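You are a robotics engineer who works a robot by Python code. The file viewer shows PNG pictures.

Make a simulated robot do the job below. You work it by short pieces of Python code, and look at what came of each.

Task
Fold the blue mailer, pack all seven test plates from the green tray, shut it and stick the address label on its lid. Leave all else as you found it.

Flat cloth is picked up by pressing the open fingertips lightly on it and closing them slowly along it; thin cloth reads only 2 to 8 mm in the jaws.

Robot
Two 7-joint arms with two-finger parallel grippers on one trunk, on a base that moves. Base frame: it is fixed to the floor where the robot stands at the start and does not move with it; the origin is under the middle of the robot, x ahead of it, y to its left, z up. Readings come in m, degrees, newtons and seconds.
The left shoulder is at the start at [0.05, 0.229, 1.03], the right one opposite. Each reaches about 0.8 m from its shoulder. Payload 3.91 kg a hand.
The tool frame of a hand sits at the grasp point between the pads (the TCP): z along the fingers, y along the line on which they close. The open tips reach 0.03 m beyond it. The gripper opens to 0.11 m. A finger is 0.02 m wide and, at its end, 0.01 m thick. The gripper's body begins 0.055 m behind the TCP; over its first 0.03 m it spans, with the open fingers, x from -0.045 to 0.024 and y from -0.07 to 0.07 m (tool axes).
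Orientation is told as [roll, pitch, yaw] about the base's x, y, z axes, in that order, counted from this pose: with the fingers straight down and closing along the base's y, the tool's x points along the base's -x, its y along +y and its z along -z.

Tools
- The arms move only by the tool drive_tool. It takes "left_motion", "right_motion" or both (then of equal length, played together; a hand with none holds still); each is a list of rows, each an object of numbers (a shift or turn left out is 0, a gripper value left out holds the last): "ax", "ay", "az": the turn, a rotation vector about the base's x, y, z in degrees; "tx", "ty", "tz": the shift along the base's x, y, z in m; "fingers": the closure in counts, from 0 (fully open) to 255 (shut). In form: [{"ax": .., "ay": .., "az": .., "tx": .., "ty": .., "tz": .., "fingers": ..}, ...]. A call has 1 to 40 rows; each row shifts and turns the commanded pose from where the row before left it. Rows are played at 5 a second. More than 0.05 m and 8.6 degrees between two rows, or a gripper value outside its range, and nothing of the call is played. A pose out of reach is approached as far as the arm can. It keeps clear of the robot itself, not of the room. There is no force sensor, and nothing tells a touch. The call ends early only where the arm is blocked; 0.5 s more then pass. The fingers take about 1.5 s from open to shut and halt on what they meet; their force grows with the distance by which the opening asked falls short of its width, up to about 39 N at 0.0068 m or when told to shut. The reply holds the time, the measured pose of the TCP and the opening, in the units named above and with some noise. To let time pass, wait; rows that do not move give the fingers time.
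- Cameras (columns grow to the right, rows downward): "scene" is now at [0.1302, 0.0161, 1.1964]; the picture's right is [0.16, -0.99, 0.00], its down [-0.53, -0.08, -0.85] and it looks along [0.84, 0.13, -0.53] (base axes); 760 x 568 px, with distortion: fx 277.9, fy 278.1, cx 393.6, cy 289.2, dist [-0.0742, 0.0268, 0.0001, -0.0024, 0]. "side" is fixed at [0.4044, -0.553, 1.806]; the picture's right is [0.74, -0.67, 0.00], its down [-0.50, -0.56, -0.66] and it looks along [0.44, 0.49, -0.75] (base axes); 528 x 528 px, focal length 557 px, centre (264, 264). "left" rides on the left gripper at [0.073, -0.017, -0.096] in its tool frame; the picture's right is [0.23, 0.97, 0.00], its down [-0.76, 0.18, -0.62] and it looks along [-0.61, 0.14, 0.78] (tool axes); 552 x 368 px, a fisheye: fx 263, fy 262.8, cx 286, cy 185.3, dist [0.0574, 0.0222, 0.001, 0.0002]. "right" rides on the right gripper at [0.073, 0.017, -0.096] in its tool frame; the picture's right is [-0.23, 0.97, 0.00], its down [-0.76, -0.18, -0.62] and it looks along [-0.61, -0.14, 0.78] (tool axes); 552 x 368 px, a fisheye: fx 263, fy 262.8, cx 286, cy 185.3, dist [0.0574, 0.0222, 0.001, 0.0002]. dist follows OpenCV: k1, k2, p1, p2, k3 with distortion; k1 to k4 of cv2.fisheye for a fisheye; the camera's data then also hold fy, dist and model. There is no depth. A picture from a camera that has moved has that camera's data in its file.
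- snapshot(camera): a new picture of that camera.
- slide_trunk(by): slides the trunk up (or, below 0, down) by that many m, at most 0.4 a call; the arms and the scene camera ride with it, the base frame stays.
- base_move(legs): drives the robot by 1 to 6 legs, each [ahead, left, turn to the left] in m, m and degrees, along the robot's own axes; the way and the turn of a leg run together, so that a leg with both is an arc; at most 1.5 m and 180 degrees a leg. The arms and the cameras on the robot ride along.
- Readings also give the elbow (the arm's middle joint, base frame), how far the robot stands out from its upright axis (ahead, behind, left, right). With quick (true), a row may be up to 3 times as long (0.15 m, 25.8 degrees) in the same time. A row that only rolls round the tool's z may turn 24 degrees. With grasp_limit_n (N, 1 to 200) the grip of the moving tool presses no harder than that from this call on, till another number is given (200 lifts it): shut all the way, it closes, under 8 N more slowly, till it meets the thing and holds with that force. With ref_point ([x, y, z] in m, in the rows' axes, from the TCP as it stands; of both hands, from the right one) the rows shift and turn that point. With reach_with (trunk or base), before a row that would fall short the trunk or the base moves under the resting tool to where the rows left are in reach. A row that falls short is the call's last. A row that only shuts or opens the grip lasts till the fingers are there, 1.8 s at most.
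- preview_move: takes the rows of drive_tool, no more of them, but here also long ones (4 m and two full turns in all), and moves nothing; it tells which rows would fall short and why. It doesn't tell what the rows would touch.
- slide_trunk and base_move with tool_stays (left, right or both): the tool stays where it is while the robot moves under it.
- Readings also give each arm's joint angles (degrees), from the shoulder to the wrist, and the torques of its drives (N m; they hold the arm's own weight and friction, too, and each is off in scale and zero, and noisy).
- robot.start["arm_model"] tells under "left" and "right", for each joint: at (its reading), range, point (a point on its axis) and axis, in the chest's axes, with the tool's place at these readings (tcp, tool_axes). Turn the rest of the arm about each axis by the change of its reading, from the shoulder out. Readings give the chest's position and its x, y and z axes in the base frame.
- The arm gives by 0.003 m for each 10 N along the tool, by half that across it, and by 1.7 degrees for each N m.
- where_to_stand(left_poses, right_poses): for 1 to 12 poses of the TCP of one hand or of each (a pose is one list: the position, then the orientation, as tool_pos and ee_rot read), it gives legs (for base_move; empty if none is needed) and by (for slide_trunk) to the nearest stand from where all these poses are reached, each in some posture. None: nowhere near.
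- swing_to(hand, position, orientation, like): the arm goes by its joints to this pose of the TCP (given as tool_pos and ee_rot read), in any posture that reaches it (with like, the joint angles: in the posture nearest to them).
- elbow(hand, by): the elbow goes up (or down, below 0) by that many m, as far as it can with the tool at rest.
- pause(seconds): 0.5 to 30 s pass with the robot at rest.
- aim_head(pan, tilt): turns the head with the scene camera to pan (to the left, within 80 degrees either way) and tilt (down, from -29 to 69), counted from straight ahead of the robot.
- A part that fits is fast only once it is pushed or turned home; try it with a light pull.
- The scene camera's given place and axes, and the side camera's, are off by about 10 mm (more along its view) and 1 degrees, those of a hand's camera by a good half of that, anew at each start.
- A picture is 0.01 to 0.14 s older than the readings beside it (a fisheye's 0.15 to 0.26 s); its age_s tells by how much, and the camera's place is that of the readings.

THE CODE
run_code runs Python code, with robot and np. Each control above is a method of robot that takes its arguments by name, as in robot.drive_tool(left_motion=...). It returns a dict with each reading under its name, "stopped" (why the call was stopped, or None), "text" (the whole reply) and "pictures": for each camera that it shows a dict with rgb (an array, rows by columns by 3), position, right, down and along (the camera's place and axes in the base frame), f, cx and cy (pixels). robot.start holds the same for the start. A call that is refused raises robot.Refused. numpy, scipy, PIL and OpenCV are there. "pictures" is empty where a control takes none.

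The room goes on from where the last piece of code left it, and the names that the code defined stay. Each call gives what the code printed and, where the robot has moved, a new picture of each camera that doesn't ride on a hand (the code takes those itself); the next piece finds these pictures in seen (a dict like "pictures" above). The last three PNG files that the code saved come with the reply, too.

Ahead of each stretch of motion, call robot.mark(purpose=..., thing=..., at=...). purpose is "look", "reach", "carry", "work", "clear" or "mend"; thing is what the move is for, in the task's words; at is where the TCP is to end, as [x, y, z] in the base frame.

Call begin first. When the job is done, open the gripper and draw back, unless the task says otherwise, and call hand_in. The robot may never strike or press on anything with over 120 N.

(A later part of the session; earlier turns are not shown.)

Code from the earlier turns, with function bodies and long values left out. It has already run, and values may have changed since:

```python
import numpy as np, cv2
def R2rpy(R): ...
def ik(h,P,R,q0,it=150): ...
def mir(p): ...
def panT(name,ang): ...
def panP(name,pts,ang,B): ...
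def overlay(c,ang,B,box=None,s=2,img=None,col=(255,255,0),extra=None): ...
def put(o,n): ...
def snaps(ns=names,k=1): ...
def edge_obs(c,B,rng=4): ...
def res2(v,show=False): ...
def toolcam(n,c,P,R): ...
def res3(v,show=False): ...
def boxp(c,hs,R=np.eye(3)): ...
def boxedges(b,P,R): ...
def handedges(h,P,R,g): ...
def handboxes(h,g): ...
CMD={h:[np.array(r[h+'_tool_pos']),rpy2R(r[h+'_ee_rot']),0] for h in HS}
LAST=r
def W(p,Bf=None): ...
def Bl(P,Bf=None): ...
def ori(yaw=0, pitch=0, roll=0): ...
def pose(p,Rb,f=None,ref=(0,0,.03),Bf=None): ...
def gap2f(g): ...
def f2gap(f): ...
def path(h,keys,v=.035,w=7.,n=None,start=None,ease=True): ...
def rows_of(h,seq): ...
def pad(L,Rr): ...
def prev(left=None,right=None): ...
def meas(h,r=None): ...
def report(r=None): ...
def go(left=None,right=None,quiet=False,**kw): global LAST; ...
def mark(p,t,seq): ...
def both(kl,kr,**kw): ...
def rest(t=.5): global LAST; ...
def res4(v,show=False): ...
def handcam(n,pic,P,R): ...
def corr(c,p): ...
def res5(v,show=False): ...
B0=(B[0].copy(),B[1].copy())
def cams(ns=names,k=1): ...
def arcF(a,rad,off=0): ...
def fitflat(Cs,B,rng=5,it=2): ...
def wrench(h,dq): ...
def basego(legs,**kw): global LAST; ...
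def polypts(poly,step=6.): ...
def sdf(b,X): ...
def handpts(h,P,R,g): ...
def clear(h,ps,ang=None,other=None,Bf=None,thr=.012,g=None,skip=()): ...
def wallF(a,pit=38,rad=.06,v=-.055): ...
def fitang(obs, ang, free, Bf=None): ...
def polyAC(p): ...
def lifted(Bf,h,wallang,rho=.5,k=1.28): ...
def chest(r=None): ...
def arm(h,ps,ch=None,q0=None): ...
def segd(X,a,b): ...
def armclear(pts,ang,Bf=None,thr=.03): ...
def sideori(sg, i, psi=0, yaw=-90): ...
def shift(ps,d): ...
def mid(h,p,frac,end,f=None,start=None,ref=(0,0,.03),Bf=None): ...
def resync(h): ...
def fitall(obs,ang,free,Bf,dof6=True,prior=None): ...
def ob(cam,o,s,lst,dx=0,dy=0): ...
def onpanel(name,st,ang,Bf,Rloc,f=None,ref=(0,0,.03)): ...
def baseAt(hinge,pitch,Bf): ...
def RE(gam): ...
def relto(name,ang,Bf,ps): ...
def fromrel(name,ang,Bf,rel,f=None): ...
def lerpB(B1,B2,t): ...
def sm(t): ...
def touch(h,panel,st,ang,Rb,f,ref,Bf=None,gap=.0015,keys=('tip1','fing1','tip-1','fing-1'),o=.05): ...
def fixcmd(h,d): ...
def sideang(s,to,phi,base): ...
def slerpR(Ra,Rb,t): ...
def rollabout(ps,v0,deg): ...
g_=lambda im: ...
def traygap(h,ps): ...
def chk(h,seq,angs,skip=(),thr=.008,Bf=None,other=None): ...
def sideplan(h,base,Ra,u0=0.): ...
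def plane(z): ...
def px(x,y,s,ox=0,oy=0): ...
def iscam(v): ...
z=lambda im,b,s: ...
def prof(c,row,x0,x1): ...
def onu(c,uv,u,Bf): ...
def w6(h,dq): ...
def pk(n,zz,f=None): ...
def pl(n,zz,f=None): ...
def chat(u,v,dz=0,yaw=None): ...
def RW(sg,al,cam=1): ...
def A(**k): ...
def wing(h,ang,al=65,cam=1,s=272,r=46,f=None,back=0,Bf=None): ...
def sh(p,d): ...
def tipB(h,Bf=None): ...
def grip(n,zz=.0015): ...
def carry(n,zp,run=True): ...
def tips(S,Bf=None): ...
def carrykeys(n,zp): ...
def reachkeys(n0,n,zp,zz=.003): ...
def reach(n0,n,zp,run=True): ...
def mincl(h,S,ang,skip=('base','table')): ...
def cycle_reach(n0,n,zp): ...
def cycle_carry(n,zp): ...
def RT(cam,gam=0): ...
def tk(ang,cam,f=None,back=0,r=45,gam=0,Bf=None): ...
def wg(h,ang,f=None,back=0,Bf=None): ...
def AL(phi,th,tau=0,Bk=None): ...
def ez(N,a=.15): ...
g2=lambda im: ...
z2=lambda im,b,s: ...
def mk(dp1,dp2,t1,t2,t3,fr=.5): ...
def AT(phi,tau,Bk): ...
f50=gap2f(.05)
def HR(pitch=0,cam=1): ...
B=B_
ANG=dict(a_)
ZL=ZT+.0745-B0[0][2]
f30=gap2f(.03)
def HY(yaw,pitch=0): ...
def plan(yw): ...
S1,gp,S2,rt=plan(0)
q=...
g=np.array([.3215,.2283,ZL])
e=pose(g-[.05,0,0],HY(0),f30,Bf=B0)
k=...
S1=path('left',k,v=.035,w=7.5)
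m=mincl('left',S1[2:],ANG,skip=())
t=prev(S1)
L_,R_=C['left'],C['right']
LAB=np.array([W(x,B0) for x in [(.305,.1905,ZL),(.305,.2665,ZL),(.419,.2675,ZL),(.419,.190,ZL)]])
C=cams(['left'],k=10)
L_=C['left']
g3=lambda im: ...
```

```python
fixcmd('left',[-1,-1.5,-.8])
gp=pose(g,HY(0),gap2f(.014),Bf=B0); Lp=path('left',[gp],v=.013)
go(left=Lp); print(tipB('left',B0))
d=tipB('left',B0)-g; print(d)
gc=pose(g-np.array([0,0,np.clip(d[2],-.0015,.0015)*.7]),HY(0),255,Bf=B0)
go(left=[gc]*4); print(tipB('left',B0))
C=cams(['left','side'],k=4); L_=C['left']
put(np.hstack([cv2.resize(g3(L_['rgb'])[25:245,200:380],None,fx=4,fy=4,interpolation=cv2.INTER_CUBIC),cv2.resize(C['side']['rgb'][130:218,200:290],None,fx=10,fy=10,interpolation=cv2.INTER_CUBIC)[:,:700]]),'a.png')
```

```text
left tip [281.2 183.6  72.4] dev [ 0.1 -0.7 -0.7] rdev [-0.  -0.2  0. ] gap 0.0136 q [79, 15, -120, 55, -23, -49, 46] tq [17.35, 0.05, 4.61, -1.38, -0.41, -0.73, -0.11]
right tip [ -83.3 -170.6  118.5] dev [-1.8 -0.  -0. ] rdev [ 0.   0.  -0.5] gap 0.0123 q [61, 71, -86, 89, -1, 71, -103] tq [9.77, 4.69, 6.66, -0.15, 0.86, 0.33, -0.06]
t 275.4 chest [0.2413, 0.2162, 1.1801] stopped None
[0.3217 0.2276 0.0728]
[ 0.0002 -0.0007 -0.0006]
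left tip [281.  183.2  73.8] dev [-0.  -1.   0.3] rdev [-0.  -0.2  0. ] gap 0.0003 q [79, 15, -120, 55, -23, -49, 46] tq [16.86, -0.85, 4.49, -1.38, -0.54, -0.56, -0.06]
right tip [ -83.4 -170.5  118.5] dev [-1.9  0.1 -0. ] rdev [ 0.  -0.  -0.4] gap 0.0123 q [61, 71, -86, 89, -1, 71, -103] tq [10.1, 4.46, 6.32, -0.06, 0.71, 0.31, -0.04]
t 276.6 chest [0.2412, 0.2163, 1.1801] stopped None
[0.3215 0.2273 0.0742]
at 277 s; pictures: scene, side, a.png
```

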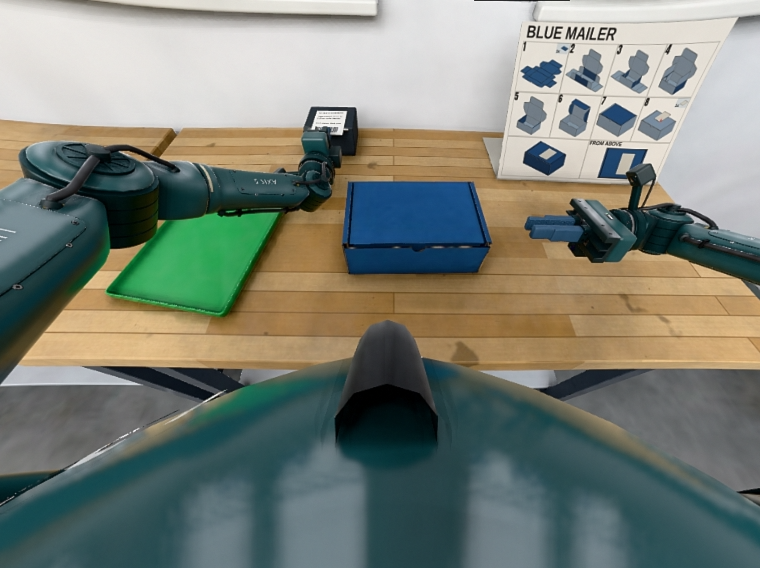

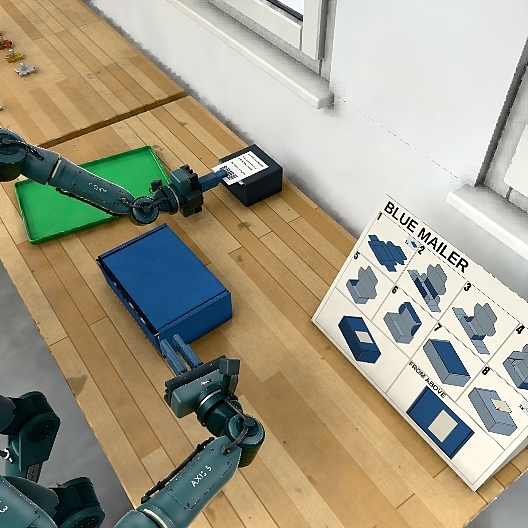

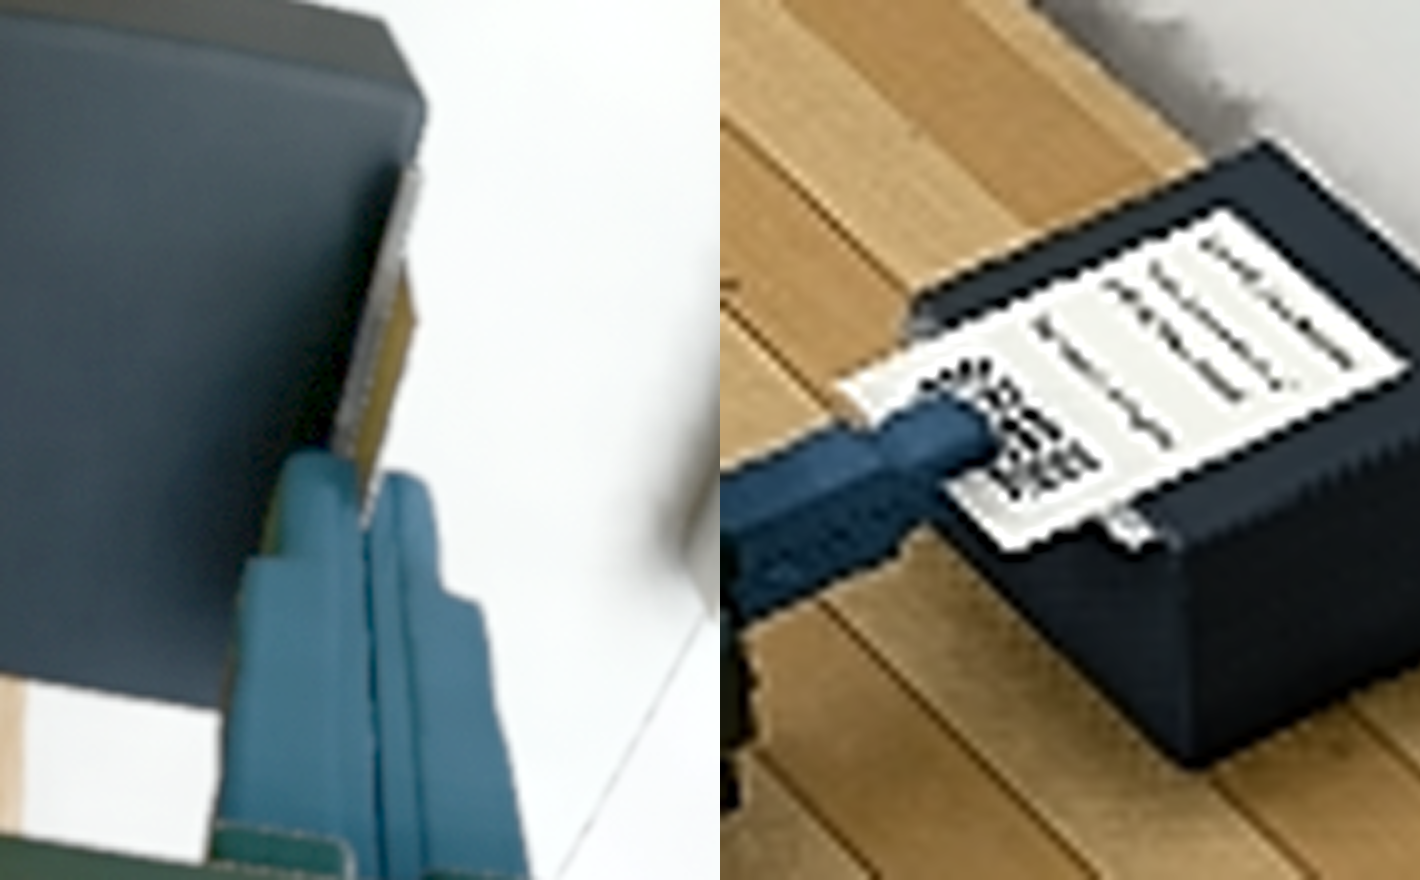

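```python
Lp=path('left',[pose(g+[-.004,0,.012],HY(0),255,Bf=B0),pose(g+[-.025,0,.05],HY(0),255,Bf=B0)],v=.008)
robot.mark(purpose='carry',thing='address label',at=[float(x) for x in pose((-.0405,-.02,.097),HY(0,8))[0].round(4)]); go(left=Lp)
C=cams(['left','side','right'],k=3); L_=C['left']
put(np.hstack([cv2.resize(g3(L_['rgb'])[0:245,170:380],None,fx=3.5,fy=3.5,interpolation=cv2.INTER_CUBIC)[:850],cv2.resize(C['side']['rgb'][120:205,195:290],None,fx=10,fy=10,interpolation=cv2.INTER_CUBIC)[:,:750]]),'a.png')
```

```text
left tip [254.2 184.9 122.6] dev [-1.9 -0.2 -0.5] rdev [-0.  -0.2  0. ] gap 0.0003 q [86, 22, -120, 72, -17, -55, 38] tq [17.07, -0.19, 5.68, -1.24, -0.52, -0.61, -0.12]
right tip [ -83.3 -170.5  118.5] dev [-1.8  0.1 -0. ] rdev [ 0.  -0.  -0.4] gap 0.0123 q [61, 70, -86, 89, -1, 71, -103] tq [9.88, 4.6, 6.4, 0.53, 0.78, 0.27, -0.08]
t 278.9 chest [0.242, 0.2157, 1.182] stopped None
at 279 s; pictures: scene, side, a.png
```

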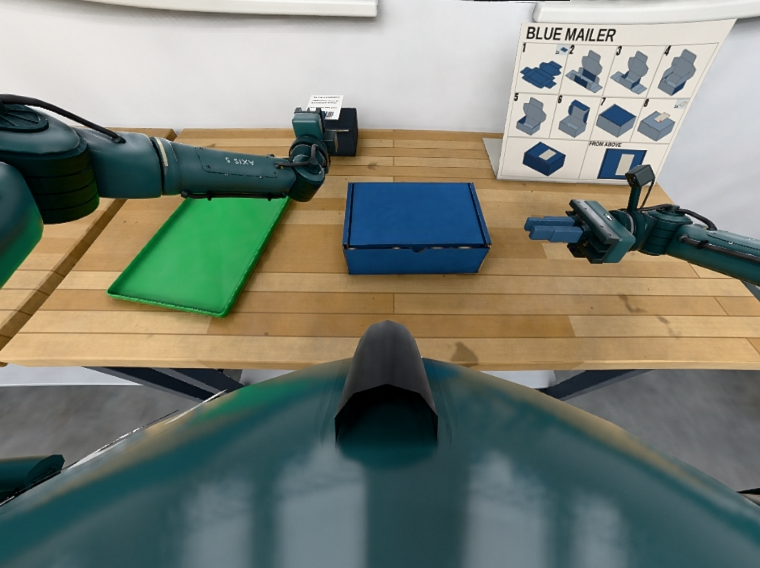

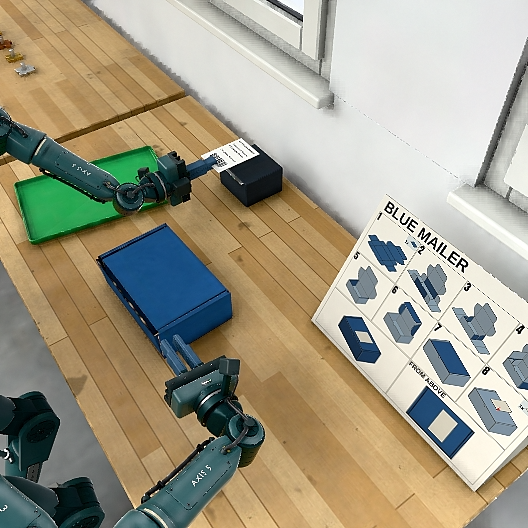

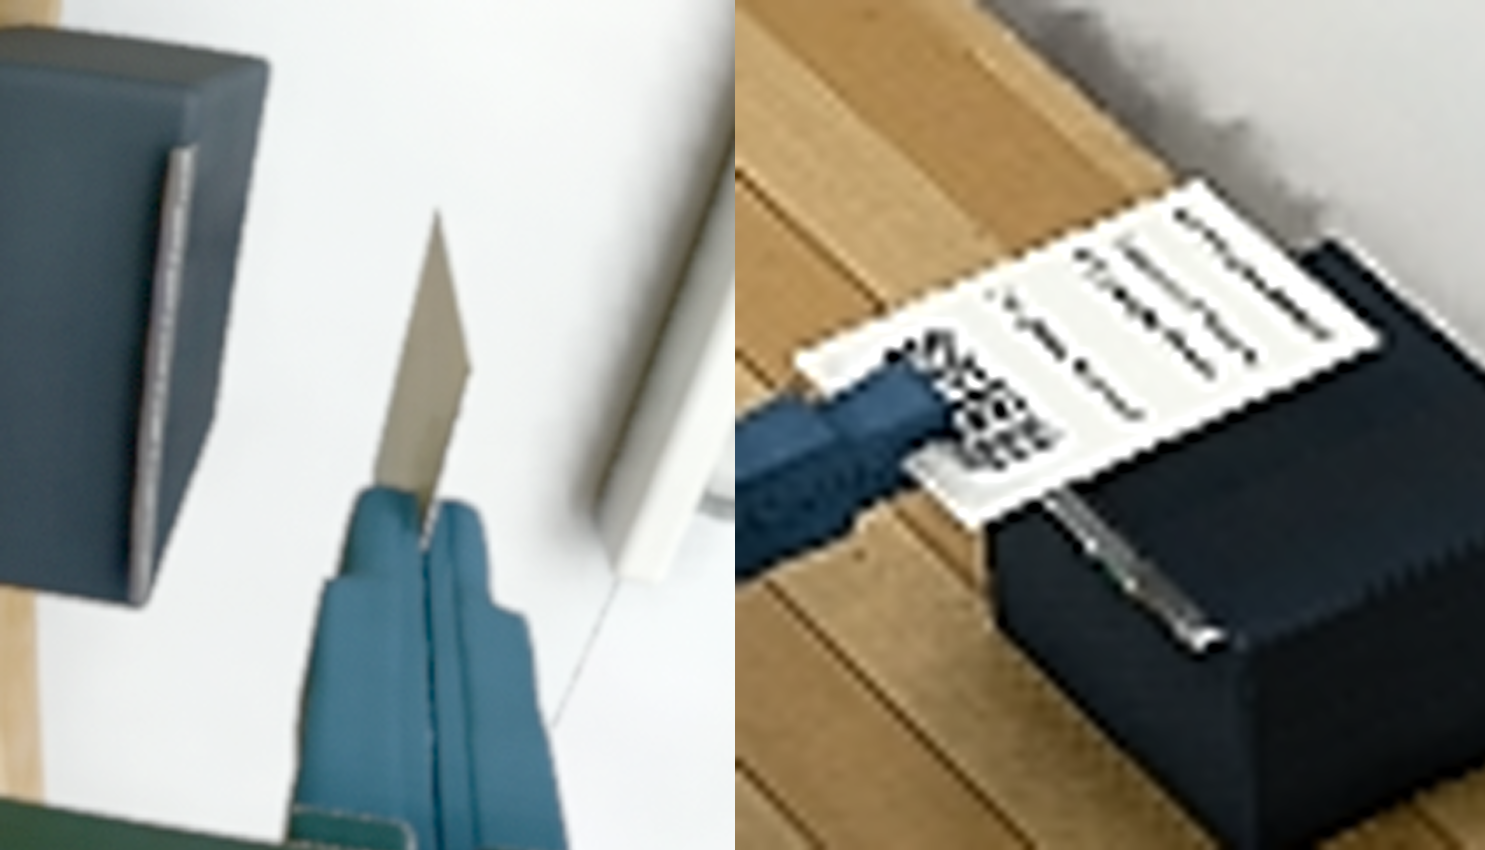

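```python
PT=7.5
def lp(zz,du=0,dv=0,f=255,pt=PT): return pose((-.0395+du,-.0206+dv,zz),HY(0,pt),f)
kL=[pose((.17,.15,.158),HY(0,2),255),pose((.03,.035,.160),HY(0,5),255),pose((-.033,-.014,.138),HY(0,7),255),lp(.108)]
fR=gap2f(.034); eR=pose((.056,-.115,.125),ori(0),fR)
kR=[mid('right',(-.02,-.165,.14),.5,eR,fR),eR]
Lp,R=both(kL,kR,v=.03,w=7)
print(len(Lp),mincl('left',Lp,ANG,skip=()),mincl('right',R,ANG,skip=()),[(i,c) for i,(l,r) in enumerate(zip(Lp,R)) for c in clear('left',l,None,r,thr=.02)])
t=prev(Lp+[lp(.095),lp(.097,-.04)],R+[pose((.056,-.02,.09),ori(0),fR),pose((.056,-.02,.082),ori(0),fR)])
print(clear('left',lp(.095),ANG,pose((.056,-.02,.082),ori(0),fR),thr=.012))
```

```text
22 [(11, 3, 'rail', 'oL'), (11, 3, 'rail', 'sL'), (14, 3, 'rail', 'B'), (16, 2, 'rail', 'oL')] [] []
24 rows: every row is in reach
[('fing-1', 'F', 5), ('tip-1', 'lid', 8), ('fing-1', 'lid', 8), ('fing-1', 'tuck', 8)]
at 279 s; pictures: scene, side
```

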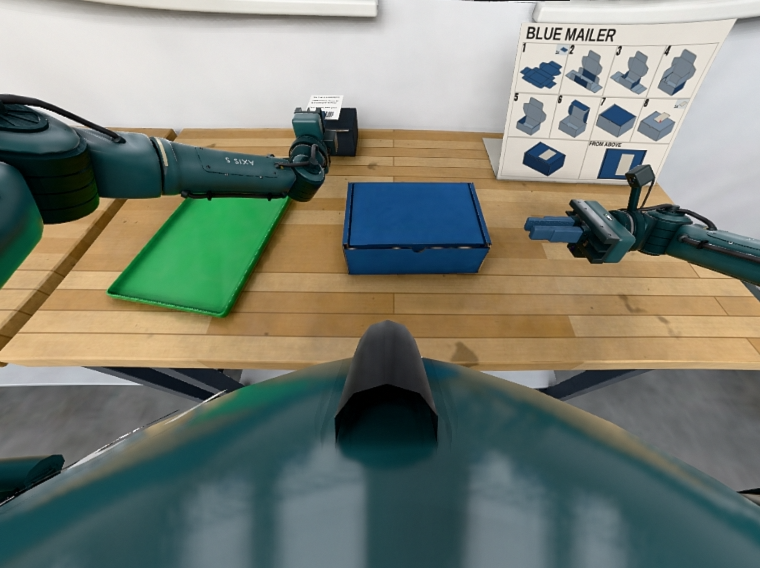

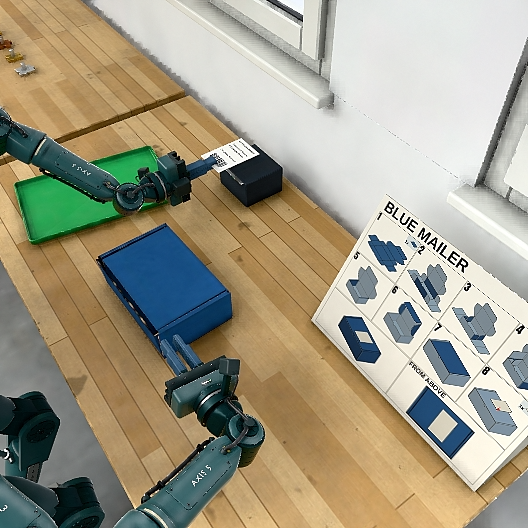

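```python
kL[0]=pose((.18,.165,.162),HY(0,2),255)
Lp,R=both(kL,kR,v=.03,w=7.5); print(mincl('left',Lp,ANG,skip=()))
robot.mark(purpose='carry',thing='address label',at=[float(x) for x in lp(.0955)[0].round(4)]); go(left=Lp,right=R)
C=cams(k=3); L_,R_=C['left'],C['right']
TG=np.array([W((u,v,.0822),B) for u,v in ((-.056,.0184),(.058,.0184),(.058,-.0576),(-.056,-.0576))])
def labpoly():
    P,Rr=meas('left'); t=P+Rr[:,2]*.03; return np.array([t+Rr[:,2]*a+Rr[:,0]*b for a,b in ((-.0165,.039),(.0975,.039),(.0975,-.037),(-.0165,-.037))])
put(overlay(R_,ANG,B,s=2.2,img=R_['rgb'],extra=[TG,labpoly()]),'a.png')
put(overlay(L_,ANG,B,s=2.2,img=g_(L_['rgb']),extra=[TG,labpoly()]),'b.png')
put(np.hstack([overlay(C['scene'],ANG,B,box=(320,140,520,300),s=4,extra=[TG,labpoly()]),overlay(C['side'],ANG,B,box=(80,200,245,360),s=4,extra=[TG,labpoly()])]),'c.png')
```

```text
[(18, 20, 'fing-1', 'F'), (19, 2, 'rail', 'oL'), (20, 2, 'rail', 'sL')]
left tip [-39.5 -19.1 107.3] dev [-0.   1.3 -0.8] rdev [ 0.1 -0.3  0.2] gap 0.0003 q [81, -5, -115, 108, 2, -114, 25] tq [11.38, -0.63, 5.43, 0.88, -0.8, -0.36, -0.06]
right tip [  55.5 -115.9  124.7] dev [-0.4 -0.9 -0.3] rdev [0.1 0.1 0.1] gap 0.0345 q [99, 28, -97, 72, -81, 90, -138] tq [16.81, 0.37, 6.06, -1.95, -0.04, -0.06, 0.07]
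t 283.4 chest [0.2415, 0.2155, 1.1775] stopped None
at 283 s; pictures: scene, side, a.png, b.png, c.png
```

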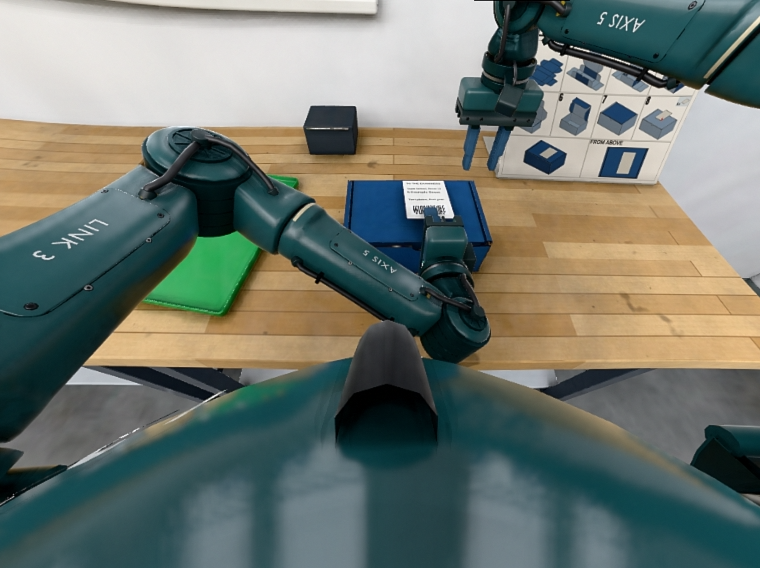

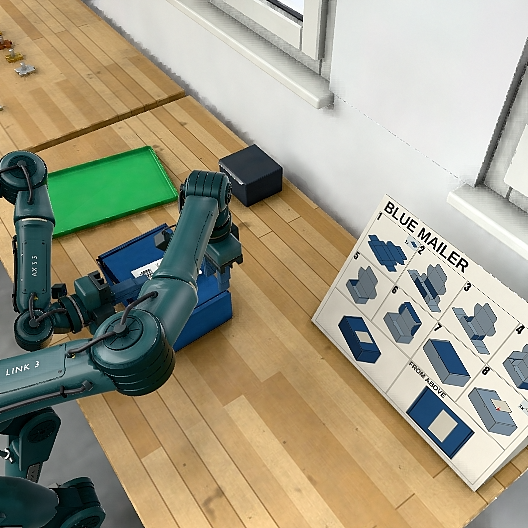

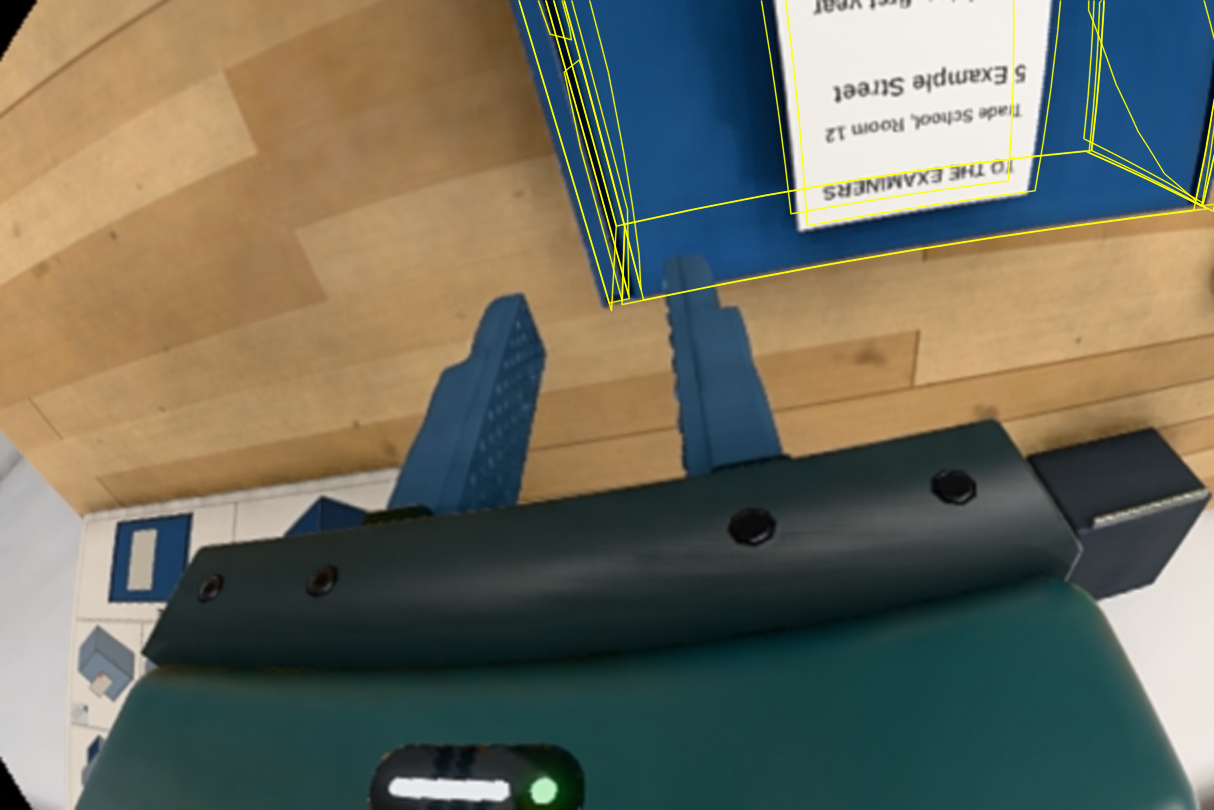

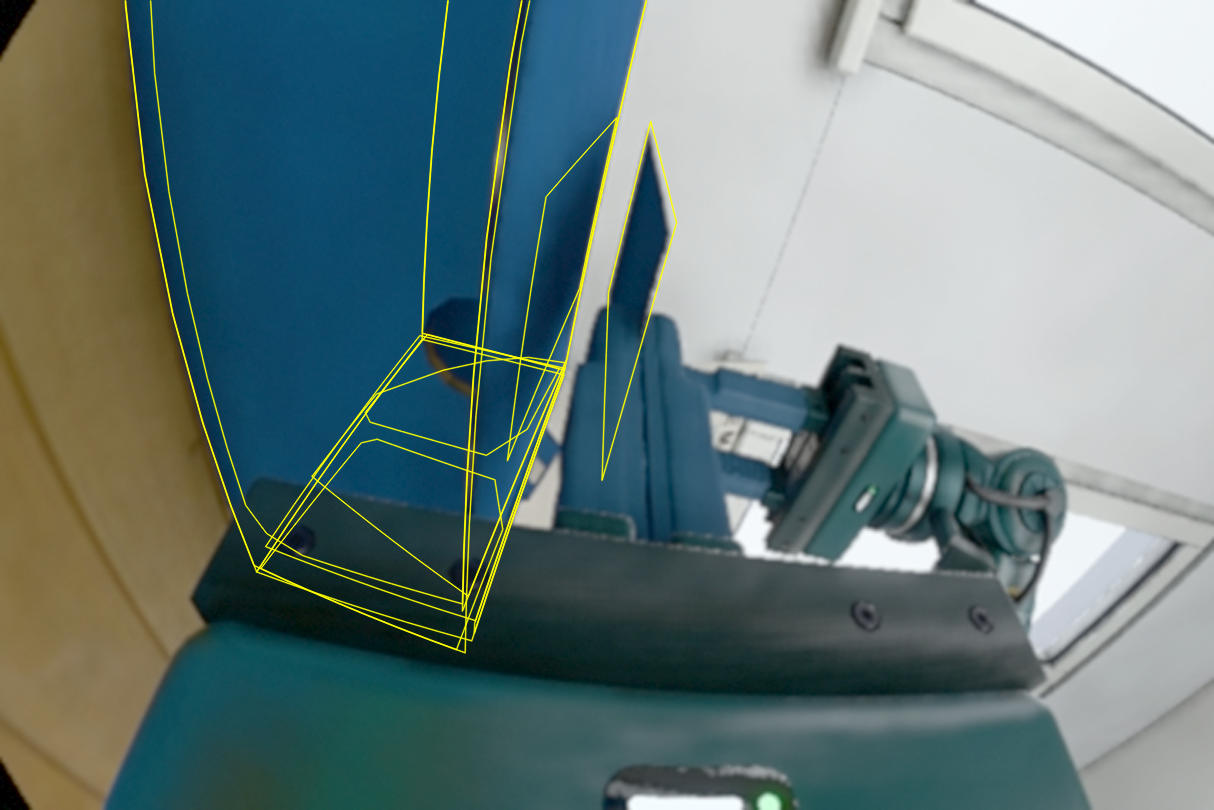

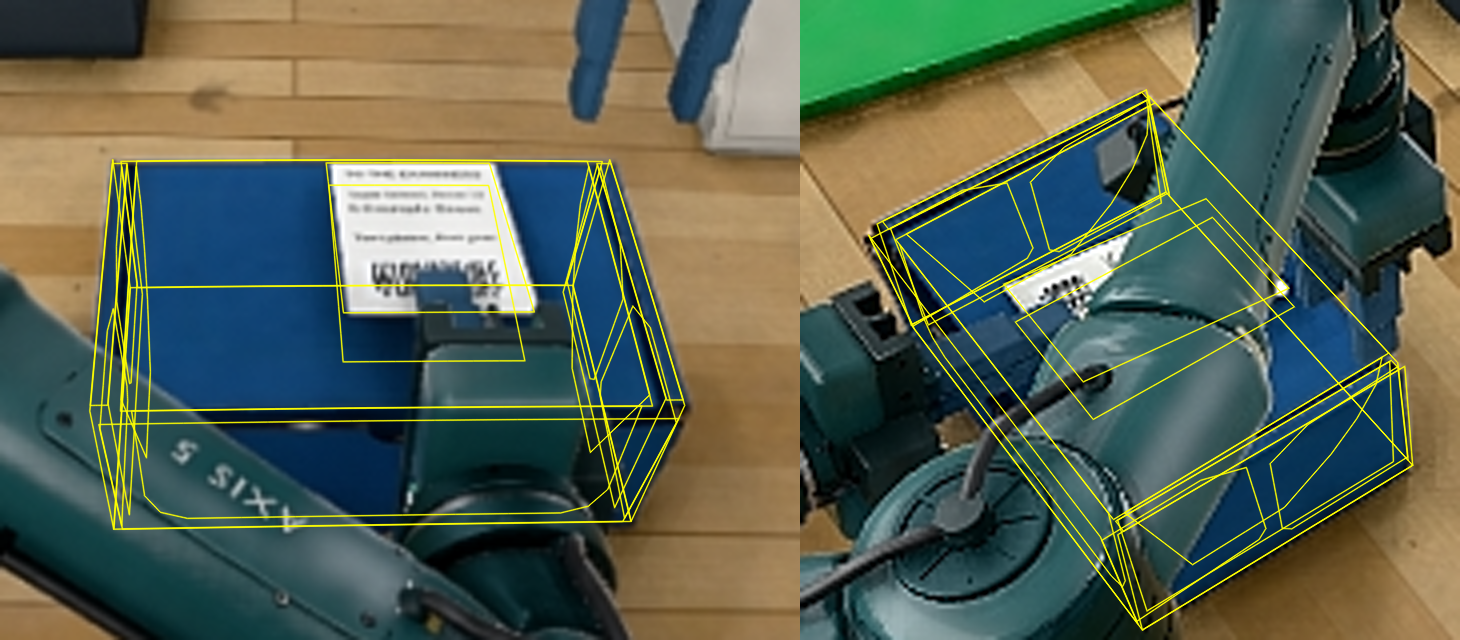

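```python
Lp=path('left',[lp(.0958,-.001,-.001)],n=5)
R=path('right',[pose((.056,-.06,.118),ori(0),fR),pose((.056,-.0215,.102),ori(0),fR),pose((.056,-.02,.0815),ori(0),fR)],n=11)
t=prev(Lp,R); assert 'every row' in t
tqR=np.array(LAST['right_joint torques'])
mark('work','address label',R); go(left=Lp,right=R+[R[-1]])
C=cams(k=3); L_,R_=C['left'],C['right']
put(overlay(R_,None,B,s=2.2,img=R_['rgb'],extra=[TG]),'a.png')
put(z(L_['rgb'],(200,20,380,240),5),'b.png')
```

```text
11 rows: every row is in reach
left tip [-40.6 -21.7  94.6] dev [-0.1 -0.2 -1.3] rdev [ 0.  -0.2  0.3] gap 0.0003 q [80, -5, -116, 106, 1, -114, 26] tq [11.47, -1.24, 6.0, 0.67, -0.97, -0.45, -0.12]
right tip [ 56.3 -19.4  83.8] dev [0.3 0.5 2.3] rdev [0.2 0.1 0. ] gap 0.0345 q [95, 14, -97, 66, -83, 87, -130] tq [14.24, 0.02, 4.69, -1.56, -0.06, -0.49, -0.02]
t 286.0 chest [0.2413, 0.2154, 1.1776] stopped None
at 286 s; pictures: scene, side, a.png, b.png
```

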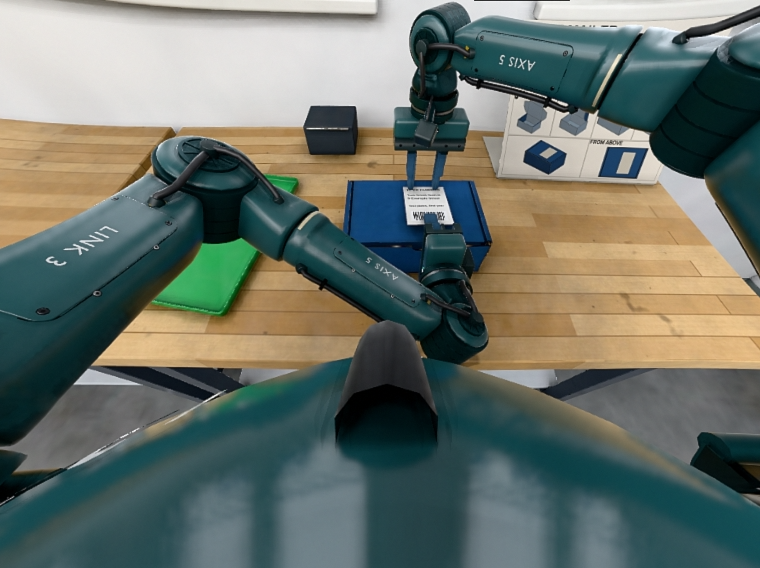

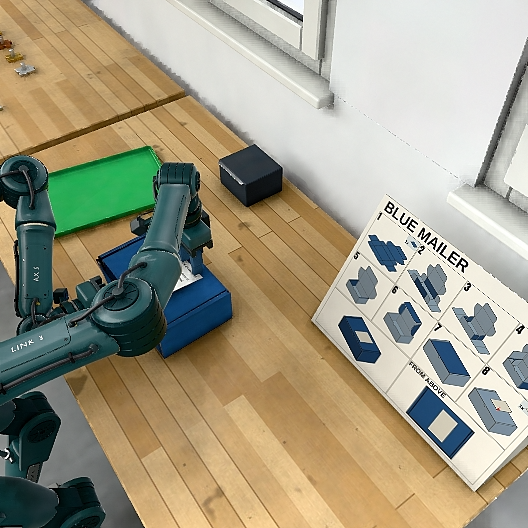

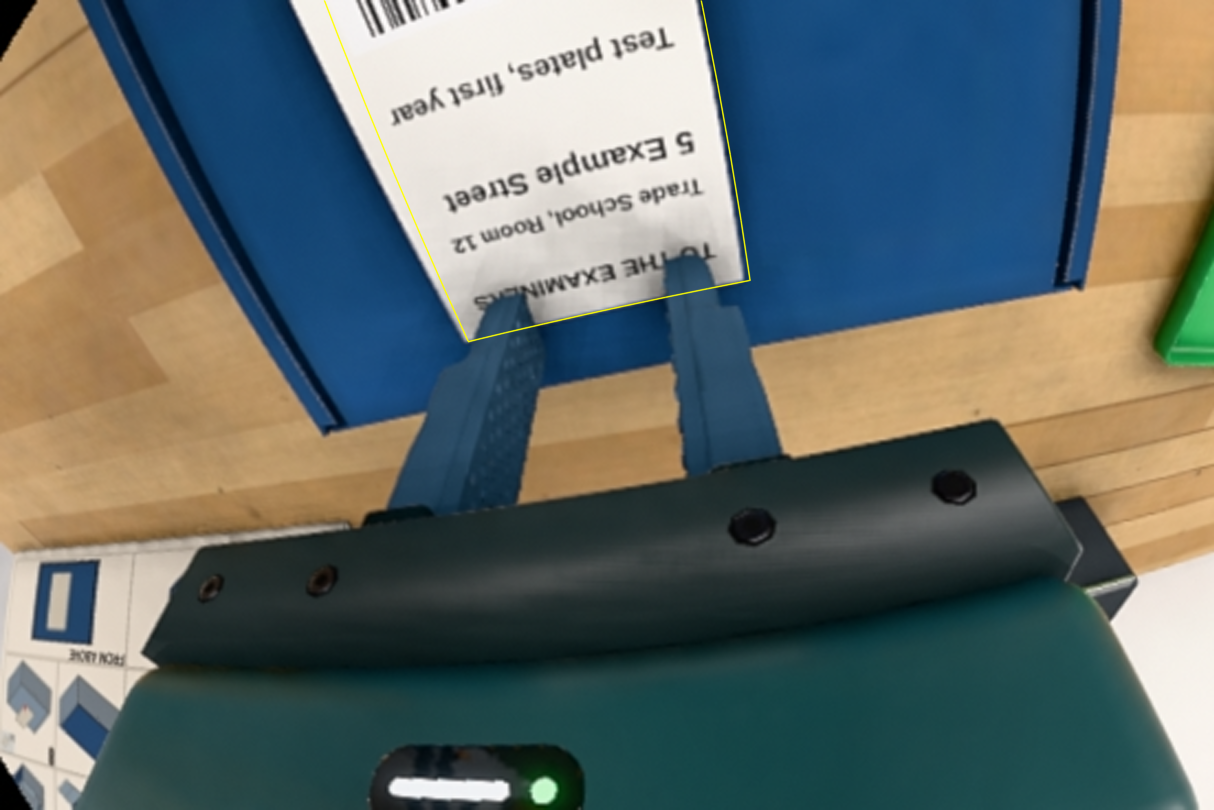

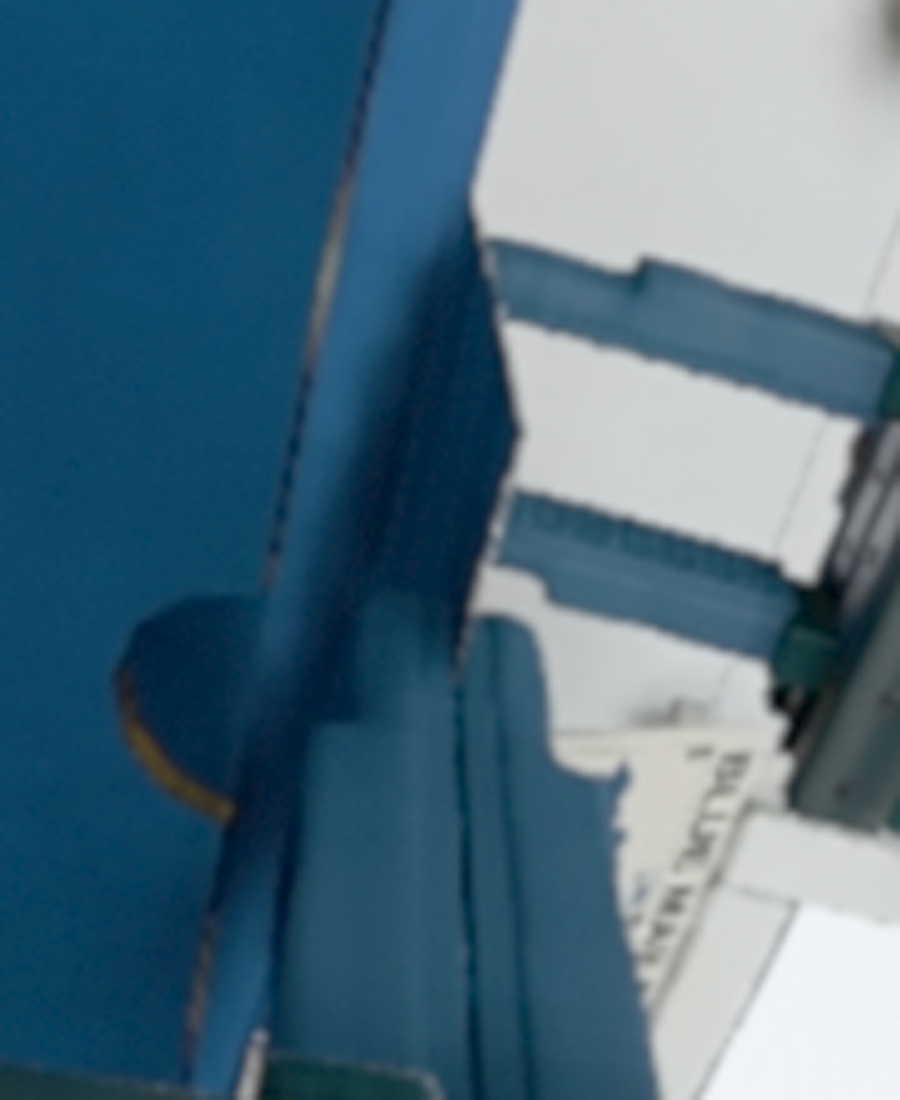

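```python
report()
print(CMD)
```

```text
left tip [-40.6 -21.7  94.6] dev [-0.1 -0.2 -1.3] rdev [ 0.  -0.2  0.3] gap 0.0003 q [80, -5, -116, 106, 1, -114, 26] tq [11.47, -1.24, 6.0, 0.67, -0.97, -0.45, -0.12]
right tip [ 56.3 -19.4  83.8] dev [0.3 0.5 2.3] rdev [0.2 0.1 0. ] gap 0.0345 q [95, 14, -97, 66, -83, 87, -130] tq [14.24, 0.02, 4.69, -1.56, -0.06, -0.49, -0.02]
t 286.0 chest [0.2413, 0.2154, 1.1776] stopped None
{'left': [array([0.662 , 0.1029, 0.9816]), array([[ 0.0753,  0.1302,  0.9886],
       [ 0.9972, -0.0098, -0.0746],
       [ 0.    ,  0.9914, -0.1305]]), 255.0], 'right': [array([0.788 , 0.095 , 0.9934]), array([[-0.9972,  0.0753,  0.    ],
       [ 0.0753,  0.9972,  0.    ],
       [ 0.    ,  0.    , -1.    ]]), 176.0]}
at 286 s; pictures: none, as the robot has not moved
```

```python
C=cams(['scene','side','left','right'],2)
put(overlay(C['left'],None,B,None,2,extra=[TG]),'a.png')
put(overlay(C['right'],None,B,None,2,extra=[TG]),'b.png')
put(overlay(C['scene'],None,B,None,1.5,extra=[TG]),'c.png')
print(Bl(TG).round(4))
print(handboxes('left',0.005))
```

```text
[[-0.056   0.0184  0.0822]
 [ 0.058   0.0184  0.0822]
 [ 0.058  -0.0576  0.0822]
 [-0.056  -0.0576  0.0822]]
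{'tip1': (array([0.    , 0.0075, 0.015 ]), array([0.01 , 0.005, 0.015]), array([[1., 0., 0.],
       [0., 1., 0.],
       [0., 0., 1.]])), 'fing1': (array([ 0.   ,  0.01 , -0.034]), array([0.01  , 0.0075, 0.034 ]), array([[1., 0., 0.],
       [0., 1., 0.],
       [0., 0., 1.]])), 'tip-1': (array([ 0.    , -0.0075,  0.015 ]), array([0.01 , 0.005, 0.015]), array([[1., 0., 0.],
       [0., 1., 0.],
       [0., 0., 1.]])), 'fing-1': (array([ 0.   , -0.01 , -0.034]), array([0.01  , 0.0075, 0.034 ]), array([[1., 0., 0.],
       [0., 1., 0.],
       [0., 0., 1.]])), 'rail': (array([-0.0105,  0.    , -0.083 ]), array([0.0345, 0.058 , 0.028 ]), array([[1., 0., 0.],
       [0., 1., 0.],
       [0., 0., 1.]])), 'neck': (array([ 0.   ,  0.   , -0.135]), array([0.033, 0.033, 0.025]), array([[1., 0., 0.],
       [0., 1., 0.],
       [0., 0., 1.]])), 'wrist': (array([ 0.  ,  0.  , -0.19]), array([0.042, 0.042, 0.042]), array([[1., 0., 0.],
       [0., 1., 0.],
       [0., 0., 1.]])), 'cam': (array([ 0.0815, -0.019 , -0.1069]), array([0.016, 0.016, 0.015]), array([[ 0.2278, -0.7612, -0.6072],
       [ 0.9737,  0.1768,  0.1437],
       [-0.002 , -0.6239,  0.7815]])), 'brk': (array([ 0.058, -0.014, -0.125]), array([0.03 , 0.01 , 0.015]), array([[1., 0., 0.],
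       [0., 1., 0.],
       [0., 0., 1.]]))}
at 286 s; pictures: a.png, b.png, c.png
```

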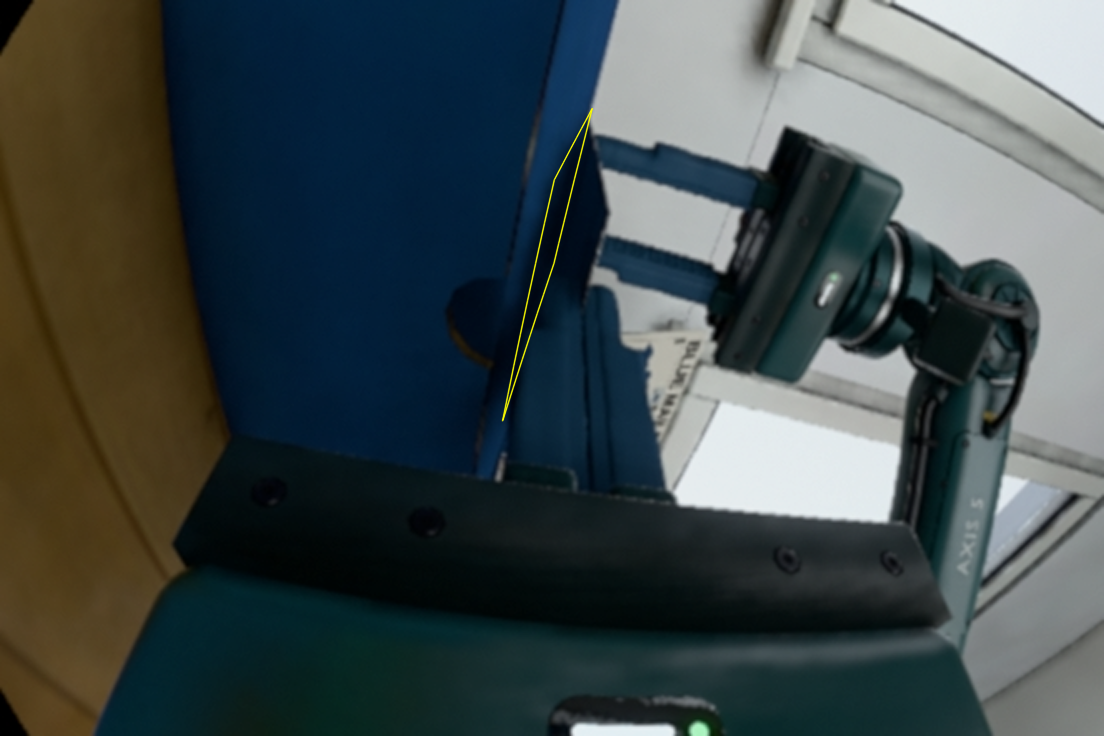

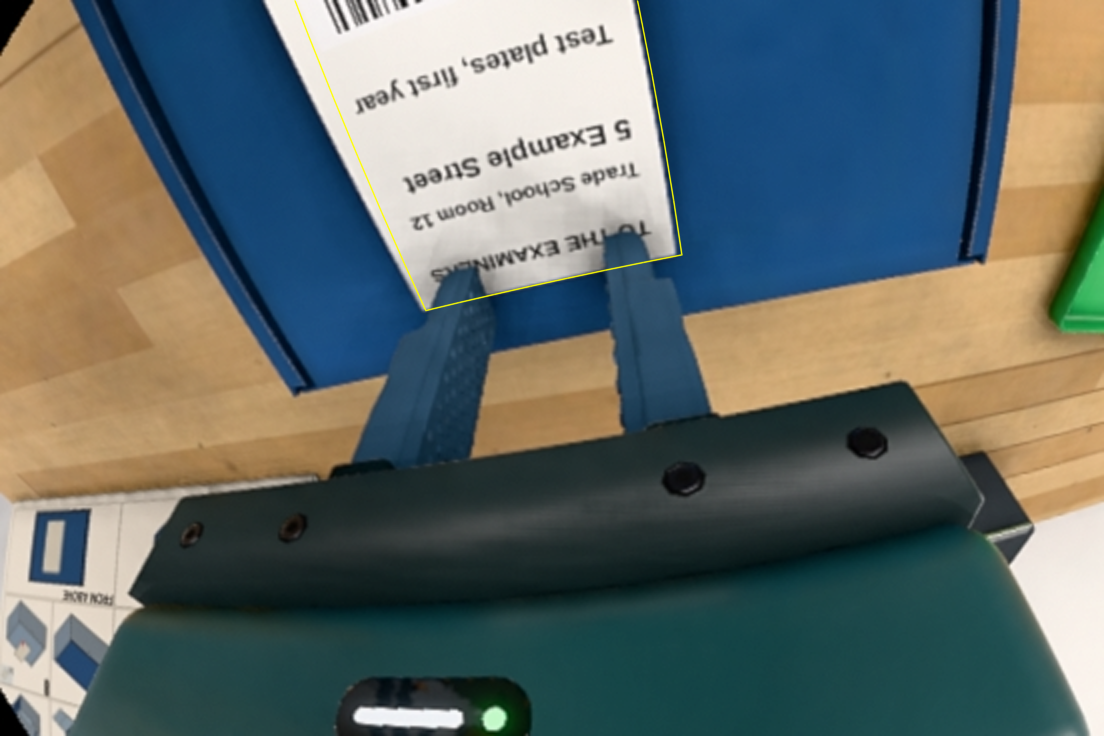

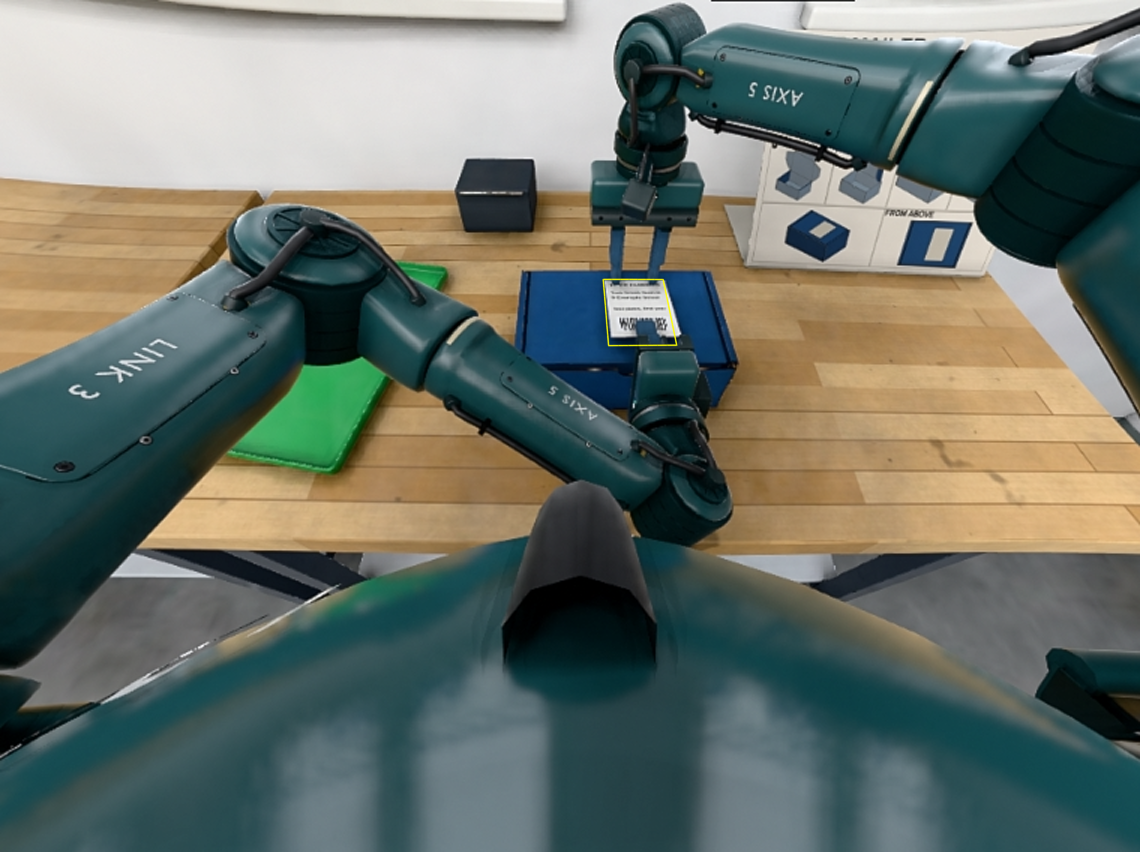

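```python
f6=gap2f(.006)
S1=path('left',[lp(.0978,-.001,-.001,f6)],n=2)
S1=S1+[S1[-1]]*2
S2=path('left',[lp(.1005,-.033,-.001,f6)],v=.006,start=list(S1[-1]))
S=S1+S2
tips(S); prev(left=S); print(mincl('left',S,ANG))
mark('clear','address label',S)
go(left=S)
C=cams(['scene','side','left','right'],2)
put(overlay(C['left'],None,B,None,2,extra=[TG]),'a.png')
put(overlay(C['right'],None,B,None,2,extra=[TG]),'b.png')
put(overlay(C['scene'],None,B,(320,130,520,310),5,extra=[TG]),'c.png')
```

```text
[[-41, -22, 97], [-41, -22, 98], [-41, -22, 98], [-41, -22, 98], [-43, -22, 98], [-48, -22, 98], [-54, -22, 99], [-59, -22, 99], [-65, -22, 100], [-70, -22, 100], [-72, -22, 101]]
11 rows: every row is in reach
[(4, 6, 'fing-1', 'F'), (5, 0, 'fing-1', 'F'), (5, 1, 'fing-1', 'F'), (5, 2, 'fing-1', 'F')]
left tip [-73.9 -21.  100.1] dev [-1.5  0.4 -0.6] rdev [ 0.  -0.4  0.2] gap 0.0061 q [59, -1, -102, 110, -26, -115, 2] tq [10.5, -3.06, 5.12, 2.58, -0.87, -0.06, -0.03]
right tip [ 55.3 -20.2  82.5] dev [-0.6 -0.3  1. ] rdev [0.2 0.1 0. ] gap 0.0343 q [94, 14, -97, 67, -83, 86, -130] tq [17.09, 0.76, 5.63, -1.17, -0.06, -0.16, 0.04]
t 288.6 chest [0.2405, 0.2152, 1.1785] stopped None
at 289 s; pictures: scene, side, a.png, b.png, c.png
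```

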